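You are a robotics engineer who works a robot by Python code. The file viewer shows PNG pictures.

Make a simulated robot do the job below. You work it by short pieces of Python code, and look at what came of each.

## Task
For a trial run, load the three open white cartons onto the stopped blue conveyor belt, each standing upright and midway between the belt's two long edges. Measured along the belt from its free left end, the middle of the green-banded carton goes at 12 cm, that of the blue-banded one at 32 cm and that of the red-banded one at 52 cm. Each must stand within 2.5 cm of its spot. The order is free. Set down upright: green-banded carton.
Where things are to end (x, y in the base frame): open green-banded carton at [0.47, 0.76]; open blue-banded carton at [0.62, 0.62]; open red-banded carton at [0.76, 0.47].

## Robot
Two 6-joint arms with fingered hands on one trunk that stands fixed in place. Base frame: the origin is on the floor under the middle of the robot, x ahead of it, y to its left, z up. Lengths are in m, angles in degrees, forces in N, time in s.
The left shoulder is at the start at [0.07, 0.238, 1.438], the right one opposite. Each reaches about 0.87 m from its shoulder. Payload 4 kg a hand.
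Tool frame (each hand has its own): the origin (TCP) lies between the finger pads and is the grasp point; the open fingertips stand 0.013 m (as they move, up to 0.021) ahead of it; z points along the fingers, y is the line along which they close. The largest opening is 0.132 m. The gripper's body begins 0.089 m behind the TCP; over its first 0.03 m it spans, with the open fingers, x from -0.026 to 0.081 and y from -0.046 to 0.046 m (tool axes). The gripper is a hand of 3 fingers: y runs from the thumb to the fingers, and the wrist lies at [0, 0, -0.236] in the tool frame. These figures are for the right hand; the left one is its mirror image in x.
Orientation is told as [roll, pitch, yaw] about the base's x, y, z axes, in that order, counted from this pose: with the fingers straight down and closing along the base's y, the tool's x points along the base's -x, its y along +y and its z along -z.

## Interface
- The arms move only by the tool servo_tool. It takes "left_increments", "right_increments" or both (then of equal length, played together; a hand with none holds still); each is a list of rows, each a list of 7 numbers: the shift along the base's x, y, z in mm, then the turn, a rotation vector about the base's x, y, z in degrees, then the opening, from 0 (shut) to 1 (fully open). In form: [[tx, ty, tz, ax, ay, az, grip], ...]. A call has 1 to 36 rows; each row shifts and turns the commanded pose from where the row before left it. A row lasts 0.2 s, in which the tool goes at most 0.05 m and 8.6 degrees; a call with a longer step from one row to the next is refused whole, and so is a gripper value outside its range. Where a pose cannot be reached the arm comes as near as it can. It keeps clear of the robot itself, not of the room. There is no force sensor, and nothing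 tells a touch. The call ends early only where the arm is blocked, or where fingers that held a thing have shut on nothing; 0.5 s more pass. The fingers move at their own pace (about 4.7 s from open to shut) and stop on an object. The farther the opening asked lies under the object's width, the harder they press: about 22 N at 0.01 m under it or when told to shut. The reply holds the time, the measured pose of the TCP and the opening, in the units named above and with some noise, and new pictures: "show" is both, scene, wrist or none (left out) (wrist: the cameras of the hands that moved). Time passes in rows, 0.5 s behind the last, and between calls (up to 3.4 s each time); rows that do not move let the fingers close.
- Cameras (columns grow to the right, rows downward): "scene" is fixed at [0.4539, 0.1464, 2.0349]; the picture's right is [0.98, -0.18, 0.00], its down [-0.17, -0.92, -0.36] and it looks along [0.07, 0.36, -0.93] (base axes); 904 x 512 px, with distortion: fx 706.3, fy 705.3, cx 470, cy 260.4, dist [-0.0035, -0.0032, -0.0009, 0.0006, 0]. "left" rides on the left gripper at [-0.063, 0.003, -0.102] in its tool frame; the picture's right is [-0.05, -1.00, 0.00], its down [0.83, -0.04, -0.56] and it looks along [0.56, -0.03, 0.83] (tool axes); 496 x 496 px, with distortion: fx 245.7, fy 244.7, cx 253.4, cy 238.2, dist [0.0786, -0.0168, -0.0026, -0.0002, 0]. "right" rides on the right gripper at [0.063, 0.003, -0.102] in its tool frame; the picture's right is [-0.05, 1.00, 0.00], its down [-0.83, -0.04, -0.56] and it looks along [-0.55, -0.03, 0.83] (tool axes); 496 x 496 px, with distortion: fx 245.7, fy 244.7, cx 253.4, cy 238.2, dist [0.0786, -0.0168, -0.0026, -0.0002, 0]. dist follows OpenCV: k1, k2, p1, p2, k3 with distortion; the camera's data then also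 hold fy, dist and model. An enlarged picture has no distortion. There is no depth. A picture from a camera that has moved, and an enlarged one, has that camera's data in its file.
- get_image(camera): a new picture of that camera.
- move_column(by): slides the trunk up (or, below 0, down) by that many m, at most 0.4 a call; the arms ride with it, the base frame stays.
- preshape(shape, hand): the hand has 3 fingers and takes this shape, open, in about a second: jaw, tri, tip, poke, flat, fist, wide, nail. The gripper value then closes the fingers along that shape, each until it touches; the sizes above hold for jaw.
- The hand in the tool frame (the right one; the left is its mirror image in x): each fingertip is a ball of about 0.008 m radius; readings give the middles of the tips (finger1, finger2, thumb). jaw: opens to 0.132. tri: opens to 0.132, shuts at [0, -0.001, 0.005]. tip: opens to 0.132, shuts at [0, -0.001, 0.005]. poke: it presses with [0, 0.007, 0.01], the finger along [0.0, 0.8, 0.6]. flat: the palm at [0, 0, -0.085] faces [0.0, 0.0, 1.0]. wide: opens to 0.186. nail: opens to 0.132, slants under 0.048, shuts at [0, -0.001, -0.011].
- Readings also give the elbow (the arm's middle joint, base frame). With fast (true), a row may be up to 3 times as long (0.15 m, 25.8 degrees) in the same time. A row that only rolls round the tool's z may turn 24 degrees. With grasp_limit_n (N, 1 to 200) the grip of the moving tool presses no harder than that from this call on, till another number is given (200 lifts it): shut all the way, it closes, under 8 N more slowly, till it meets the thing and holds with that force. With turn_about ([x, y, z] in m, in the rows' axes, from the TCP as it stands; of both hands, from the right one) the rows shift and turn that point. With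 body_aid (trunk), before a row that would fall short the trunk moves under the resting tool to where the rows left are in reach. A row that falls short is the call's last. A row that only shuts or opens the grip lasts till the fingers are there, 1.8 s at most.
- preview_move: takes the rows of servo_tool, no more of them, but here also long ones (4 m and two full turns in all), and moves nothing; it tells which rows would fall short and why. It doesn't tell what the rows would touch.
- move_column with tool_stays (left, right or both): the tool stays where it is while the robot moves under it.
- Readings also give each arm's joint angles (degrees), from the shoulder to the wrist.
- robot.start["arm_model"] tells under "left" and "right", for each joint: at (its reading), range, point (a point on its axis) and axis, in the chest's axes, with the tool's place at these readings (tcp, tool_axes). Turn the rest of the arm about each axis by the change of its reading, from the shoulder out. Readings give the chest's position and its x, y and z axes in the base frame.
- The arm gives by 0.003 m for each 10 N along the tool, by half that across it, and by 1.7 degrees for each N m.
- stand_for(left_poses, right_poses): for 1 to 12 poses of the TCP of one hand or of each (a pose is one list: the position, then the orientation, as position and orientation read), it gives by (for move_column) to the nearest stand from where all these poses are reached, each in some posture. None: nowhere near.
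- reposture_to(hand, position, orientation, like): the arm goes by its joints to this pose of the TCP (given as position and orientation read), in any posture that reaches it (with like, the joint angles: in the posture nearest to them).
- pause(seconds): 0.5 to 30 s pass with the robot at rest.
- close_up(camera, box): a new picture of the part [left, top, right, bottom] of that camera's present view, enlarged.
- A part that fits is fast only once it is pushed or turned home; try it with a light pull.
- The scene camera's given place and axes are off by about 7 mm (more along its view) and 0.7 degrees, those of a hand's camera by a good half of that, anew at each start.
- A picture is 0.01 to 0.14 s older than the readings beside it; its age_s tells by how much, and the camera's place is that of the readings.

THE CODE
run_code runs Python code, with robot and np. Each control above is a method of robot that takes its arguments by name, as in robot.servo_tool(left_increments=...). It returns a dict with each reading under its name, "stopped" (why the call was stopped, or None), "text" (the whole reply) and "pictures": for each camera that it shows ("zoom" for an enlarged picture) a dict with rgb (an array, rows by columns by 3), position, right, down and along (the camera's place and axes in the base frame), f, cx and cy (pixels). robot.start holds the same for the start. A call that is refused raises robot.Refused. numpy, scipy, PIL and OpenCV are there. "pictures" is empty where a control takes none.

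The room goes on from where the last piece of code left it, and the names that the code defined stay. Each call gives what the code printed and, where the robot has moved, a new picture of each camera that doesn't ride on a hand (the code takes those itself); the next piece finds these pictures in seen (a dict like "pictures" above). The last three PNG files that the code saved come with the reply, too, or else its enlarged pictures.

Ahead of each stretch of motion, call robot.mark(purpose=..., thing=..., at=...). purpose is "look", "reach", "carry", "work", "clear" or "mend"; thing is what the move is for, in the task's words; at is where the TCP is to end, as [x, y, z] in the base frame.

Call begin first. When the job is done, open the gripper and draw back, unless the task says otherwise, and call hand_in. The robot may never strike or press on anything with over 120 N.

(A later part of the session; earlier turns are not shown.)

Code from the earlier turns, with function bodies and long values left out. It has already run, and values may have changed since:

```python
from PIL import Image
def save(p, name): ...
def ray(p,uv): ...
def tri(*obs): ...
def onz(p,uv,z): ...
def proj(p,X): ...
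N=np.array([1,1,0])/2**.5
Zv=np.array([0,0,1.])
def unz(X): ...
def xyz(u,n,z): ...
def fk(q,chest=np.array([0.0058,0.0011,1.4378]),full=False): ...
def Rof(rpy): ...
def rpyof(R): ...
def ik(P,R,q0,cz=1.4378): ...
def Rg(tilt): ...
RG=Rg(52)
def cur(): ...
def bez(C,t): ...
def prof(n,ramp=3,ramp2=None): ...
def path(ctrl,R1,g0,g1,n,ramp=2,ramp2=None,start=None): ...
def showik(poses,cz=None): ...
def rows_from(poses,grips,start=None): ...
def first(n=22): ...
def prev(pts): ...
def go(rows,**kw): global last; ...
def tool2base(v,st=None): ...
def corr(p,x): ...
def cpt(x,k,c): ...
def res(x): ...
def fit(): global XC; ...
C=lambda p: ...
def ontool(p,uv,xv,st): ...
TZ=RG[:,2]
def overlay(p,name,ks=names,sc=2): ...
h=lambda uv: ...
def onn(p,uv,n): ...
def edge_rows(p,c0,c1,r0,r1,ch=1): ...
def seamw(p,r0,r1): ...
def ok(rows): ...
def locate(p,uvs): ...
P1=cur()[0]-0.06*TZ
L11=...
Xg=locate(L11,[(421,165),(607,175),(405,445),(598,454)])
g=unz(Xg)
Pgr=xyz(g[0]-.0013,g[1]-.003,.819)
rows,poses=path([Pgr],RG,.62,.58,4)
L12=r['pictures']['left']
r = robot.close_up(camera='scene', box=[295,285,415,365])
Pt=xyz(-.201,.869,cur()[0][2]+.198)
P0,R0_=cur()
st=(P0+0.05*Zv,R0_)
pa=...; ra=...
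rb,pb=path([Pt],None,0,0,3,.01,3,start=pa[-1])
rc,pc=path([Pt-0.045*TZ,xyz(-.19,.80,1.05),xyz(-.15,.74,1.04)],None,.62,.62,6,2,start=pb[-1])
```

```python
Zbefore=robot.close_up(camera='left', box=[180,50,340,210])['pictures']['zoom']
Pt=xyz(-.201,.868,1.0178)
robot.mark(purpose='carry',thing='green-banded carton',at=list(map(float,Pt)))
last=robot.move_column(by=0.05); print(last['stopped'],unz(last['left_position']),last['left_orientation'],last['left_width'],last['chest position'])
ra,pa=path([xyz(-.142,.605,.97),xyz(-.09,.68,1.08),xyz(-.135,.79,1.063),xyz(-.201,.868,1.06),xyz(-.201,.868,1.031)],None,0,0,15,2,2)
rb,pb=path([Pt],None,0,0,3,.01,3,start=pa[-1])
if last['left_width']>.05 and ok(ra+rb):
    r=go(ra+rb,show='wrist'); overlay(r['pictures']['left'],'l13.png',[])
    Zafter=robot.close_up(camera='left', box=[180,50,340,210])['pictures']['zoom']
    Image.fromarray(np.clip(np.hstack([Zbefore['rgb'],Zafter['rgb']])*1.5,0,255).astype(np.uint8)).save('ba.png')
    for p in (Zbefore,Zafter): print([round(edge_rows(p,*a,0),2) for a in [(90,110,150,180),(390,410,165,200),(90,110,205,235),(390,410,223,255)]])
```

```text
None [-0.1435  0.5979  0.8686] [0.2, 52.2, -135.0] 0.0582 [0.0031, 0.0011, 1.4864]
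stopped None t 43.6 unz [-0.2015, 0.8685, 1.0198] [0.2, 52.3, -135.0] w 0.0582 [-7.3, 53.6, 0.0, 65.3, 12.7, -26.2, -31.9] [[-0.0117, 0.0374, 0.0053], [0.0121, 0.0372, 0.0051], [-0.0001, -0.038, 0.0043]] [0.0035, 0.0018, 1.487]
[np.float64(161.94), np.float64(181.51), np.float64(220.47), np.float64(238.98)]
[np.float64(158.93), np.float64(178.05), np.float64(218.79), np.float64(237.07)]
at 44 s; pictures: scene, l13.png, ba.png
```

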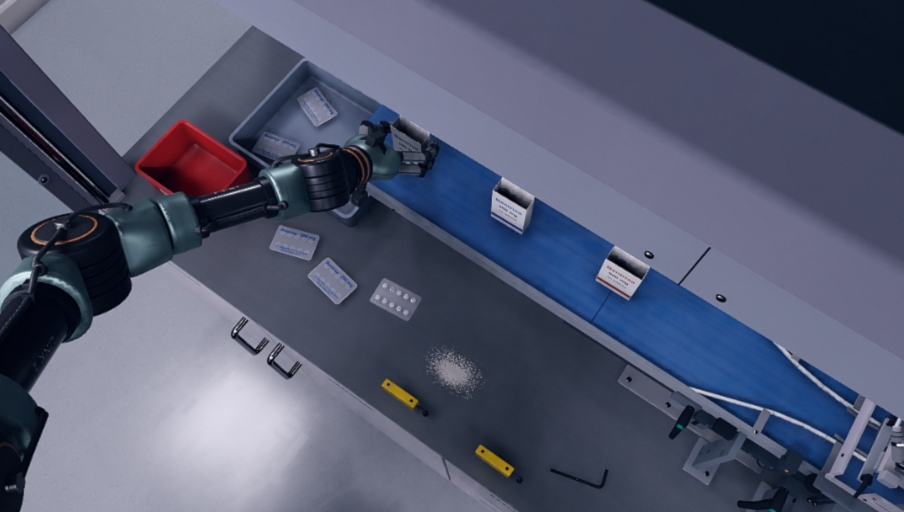

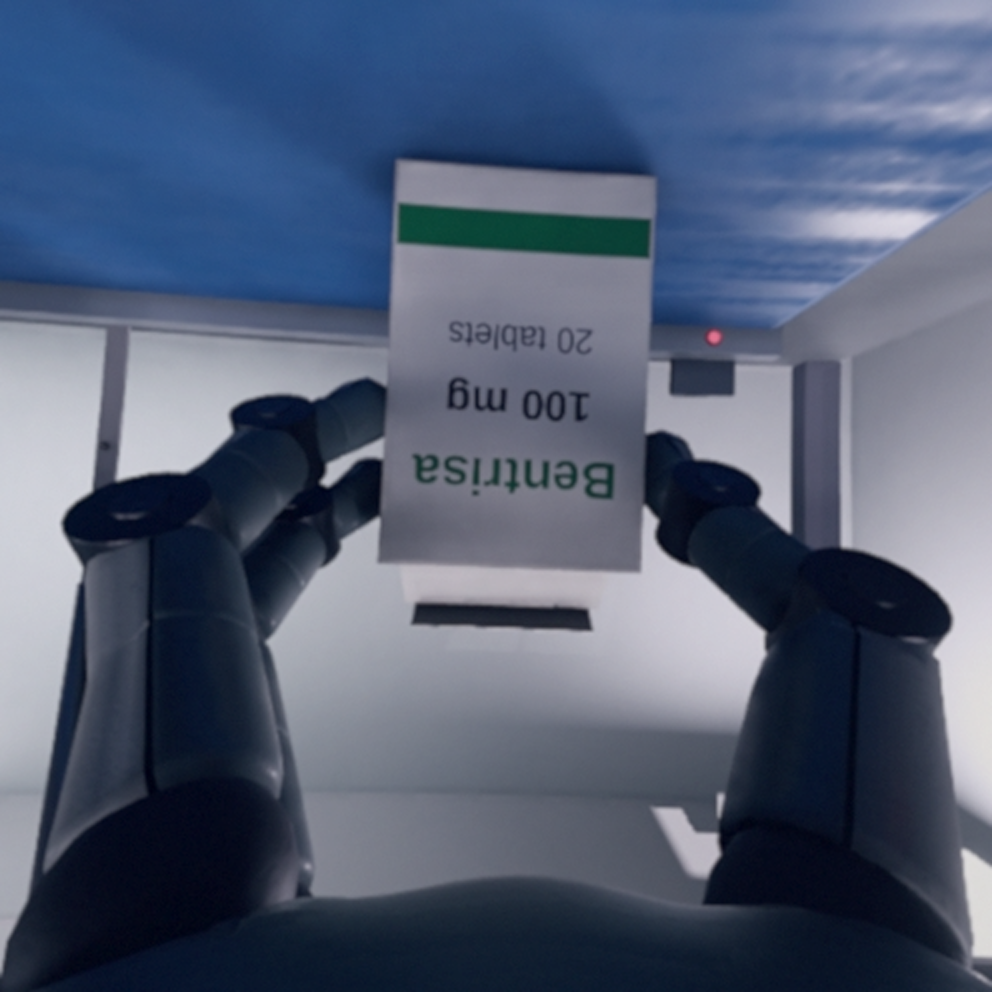

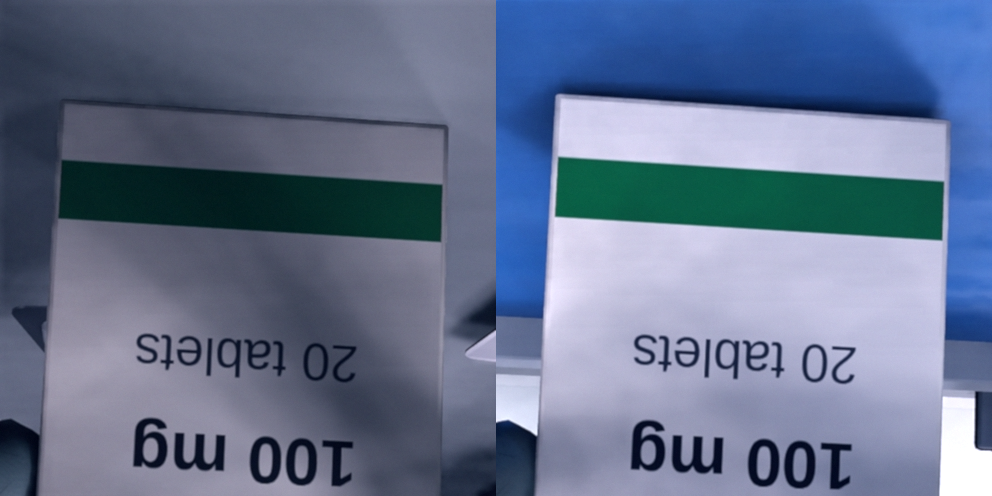

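```python
r=go([[0,0,-1.8,0,0,0,0],[0,0,-1.0,0,0,0,0]])
Za=robot.close_up(camera='left', box=[180,50,340,210])['pictures']['zoom']
Image.fromarray(np.clip(np.hstack([Zafter['rgb'],Za['rgb']])*1.5,0,255).astype(np.uint8)).save('ba.png')
for p in (Zafter,Za): print([round(edge_rows(p,*a,0),2) for a in [(90,110,150,180),(390,410,165,200),(90,110,205,235),(390,410,223,255)]])
```

```text
stopped None t 44.5 unz [-0.2024, 0.8662, 1.0175] [0.1, 52.5, -135.0] w 0.0582 [-7.0, 53.1, 0.0, 65.0, 12.1, -26.0, -31.8] [[-0.0117, 0.0374, 0.0053], [0.0121, 0.0372, 0.0051], [-0.0001, -0.038, 0.0043]] [0.0036, 0.001, 1.4863]
[np.float64(158.93), np.float64(178.05), np.float64(218.79), np.float64(237.07)]
[np.float64(162.09), np.float64(181.2), np.float64(221.47), np.float64(239.84)]
at 44 s; pictures: scene, ba.png
```

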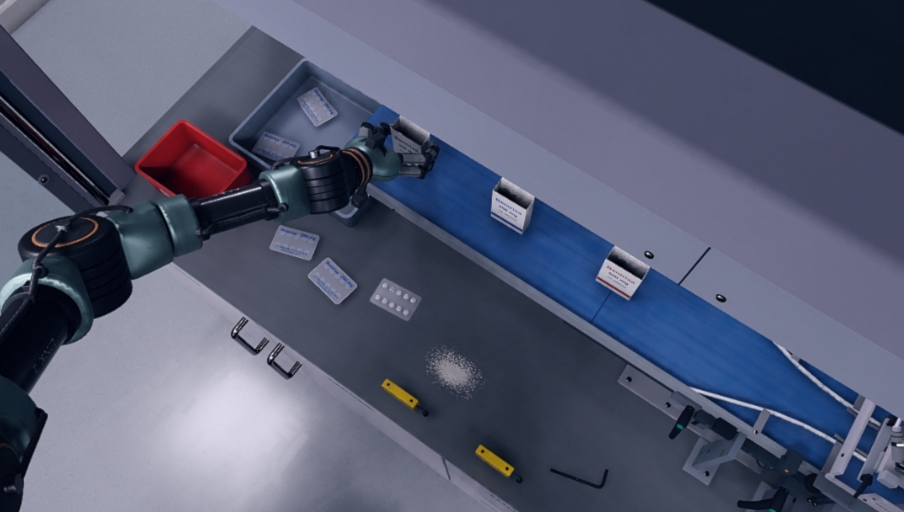

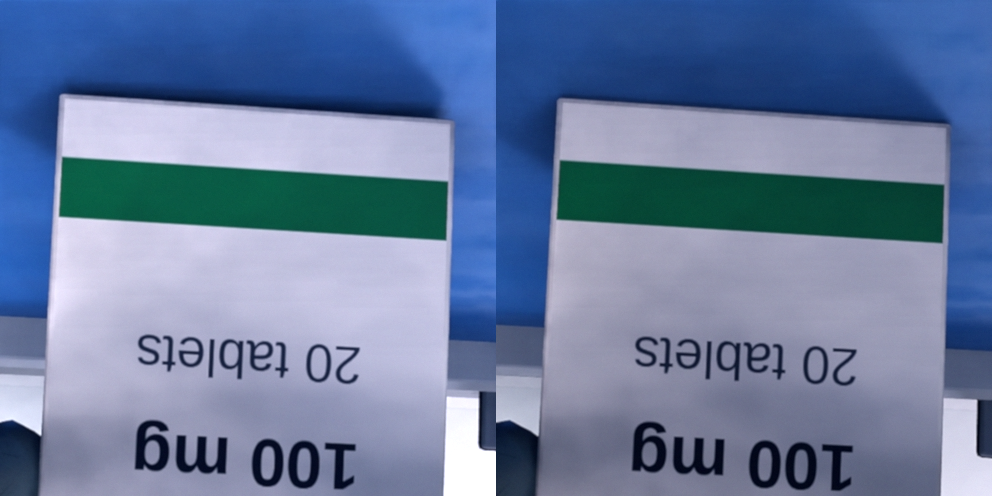

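```python
P0=cur()[0];Pe=xyz(-.14,.70,1.03)
rc,pc=path([P0-0.05*TZ,xyz(-.2,.79,1.05),Pe],None,.64,.85,9,2)
showik(pc)
if ok(rc):
    robot.mark(purpose='clear',thing='green-banded carton',at=list(map(float,Pe)))
    r=go([[0,0,0,0,0,0,.64]]+rc,show='wrist'); L14=r['pictures']['left']; overlay(L14,'l14.png',[])
    F1=robot.close_up(camera='scene', box=[320,95,560,245])['pictures']['zoom'];save(F1,'f1.png')
    F2=robot.close_up(camera='scene', box=[460,165,700,315])['pictures']['zoom'];save(F2,'f2.png')
```

```text
[-0.2023  0.859   1.0228] [-10.  54.   0.  68.  11. -27. -28.] 0.0
[-0.2017  0.8437  1.0319] [-16.  58.   0.  74.   8. -29. -20.] 0.0
[-0.1982  0.8187  1.0405] [-24.  63.   0.  82.   3. -33.  -7.] 0.0
[-0.1906  0.7931  1.0432] [-31.  66.   0.  89.  -1. -37.   3.] 0.0
[-0.1801  0.7685  1.042 ] [-35.  67.   0.  95.  -5. -41.   9.] 0.0
[-0.1678  0.745   1.0388] [-37.  66.   0.  99.  -7. -44.  11.] 0.0
[-0.1543  0.7222  1.0347] [-37.  63.   0. 103. -10. -48.  10.] 0.0
[-0.1448  0.7073  1.0316] [-37.  60.   0. 105. -11. -50.   8.] 0.0
[-0.14  0.7   1.03] [-37.  58.   0. 106. -12. -51.   7.] 0.0
stopped None t 48.0 unz [-0.1401, 0.7027, 1.0282] [0.1, 52.3, -135.1] w 0.1122 [-37.0, 59.2, 0.0, 106.2, -11.8, -51.0, 7.8] [[-0.0123, 0.0647, 0.0054], [0.0117, 0.0626, 0.006], [-0.0002, -0.0653, 0.0038]] [0.0038, 0.0014, 1.4862]
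at 48 s; pictures: scene, l14.png, f1.png, f2.png
```

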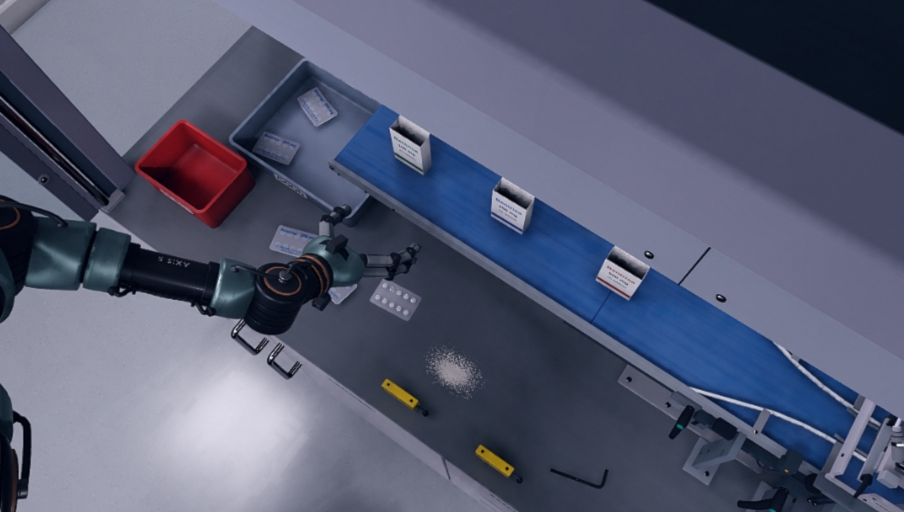

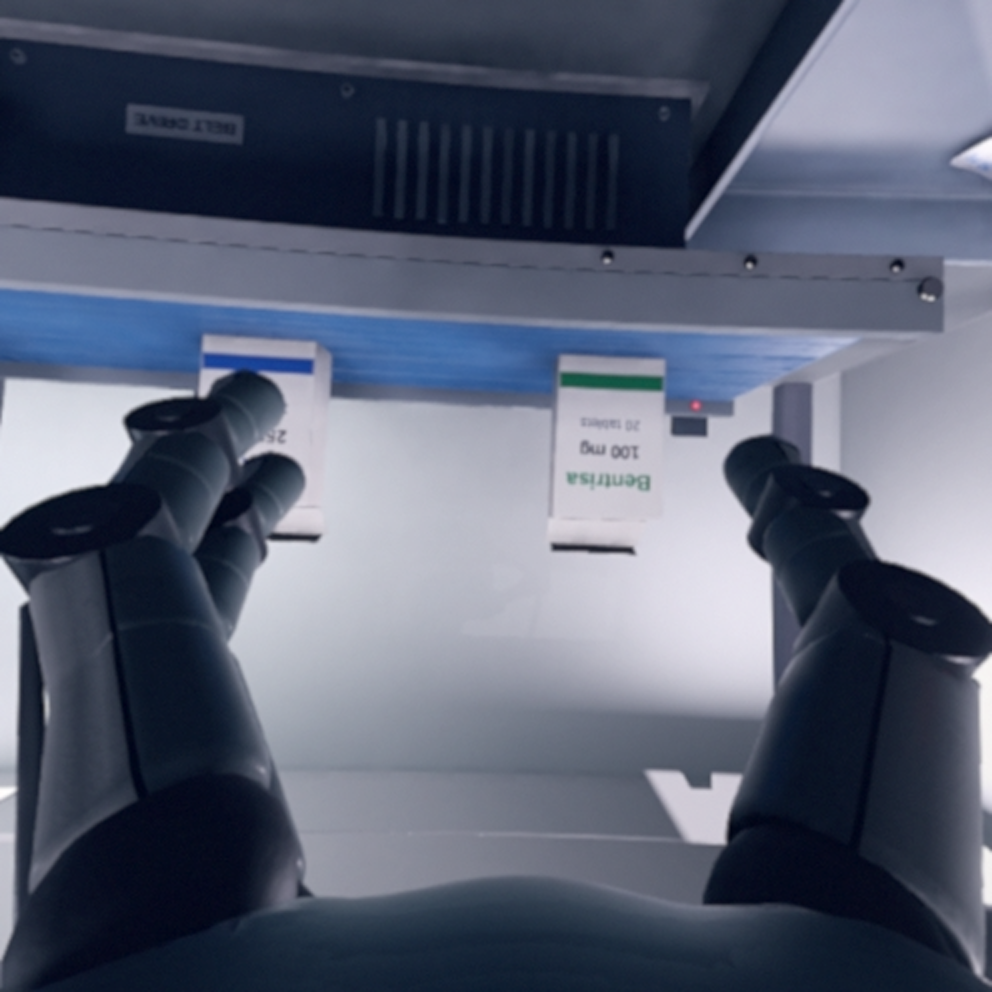

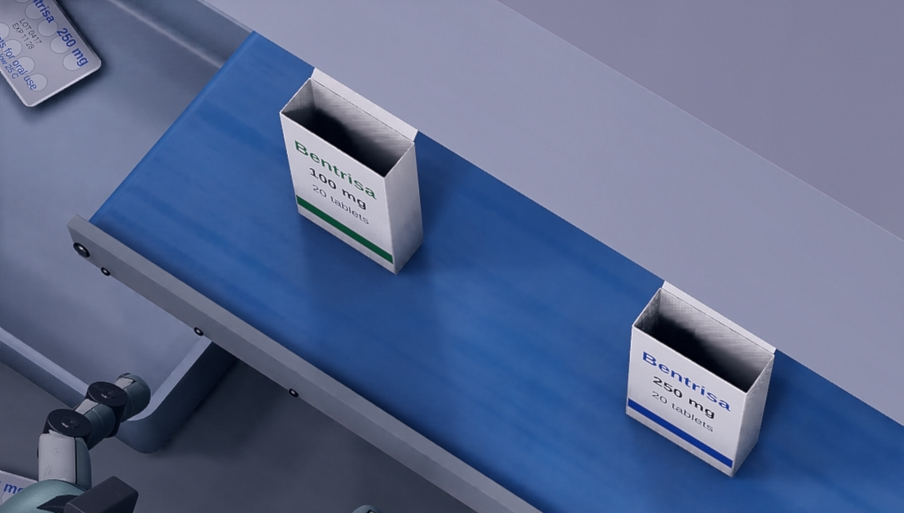

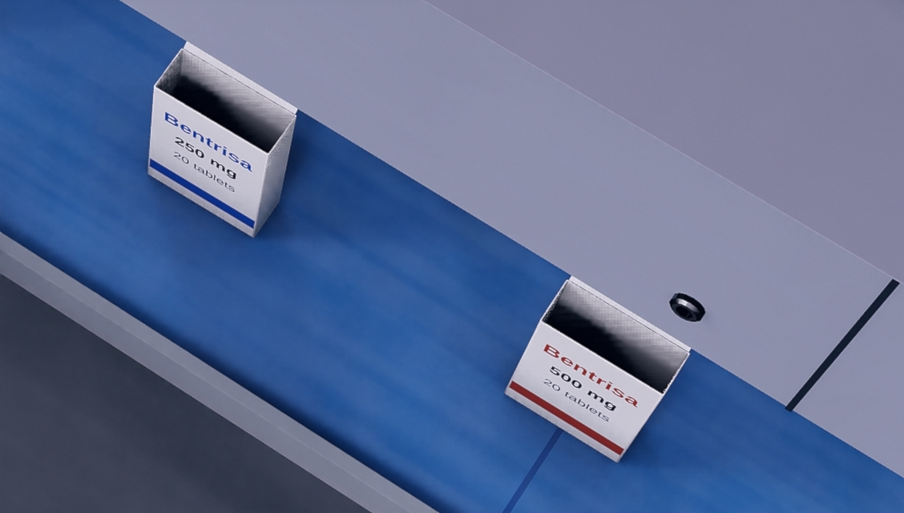

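```python
zb=.944
ue=np.mean([unz(onz(C(F1),uv,zb))[0] for uv in [(90,221),(254,31)]])
for k,p,a,b,t in [('green',F1,(298,212),(397,274),(.47,.76)),('blue',F1,(626,413),(732,477),(.62,.62)),('red',F2,(505,394),(618,462),(.76,.47))]:
    X=(onz(C(p),a,zb)+onz(C(p),b,zb))/2+.0118*N
    print(k,X,'along',round(unz(X)[0]-ue,4),'across',round(unz(X)[1],4),'off given',round(np.linalg.norm(X[:2]-t),4))
```

```text
green [0.4689 0.7624 0.944 ] along 0.1164 across 0.8706 off given 0.0026
blue [0.6146 0.6215 0.944 ] along 0.319 across 0.874 off given 0.0056
red [0.7625 0.4768 0.944 ] along 0.5259 across 0.8763 off given 0.0072
at 48 s; pictures: none, as the robot has not moved
```

Request:
hand_in()

```text
Handed in.
```

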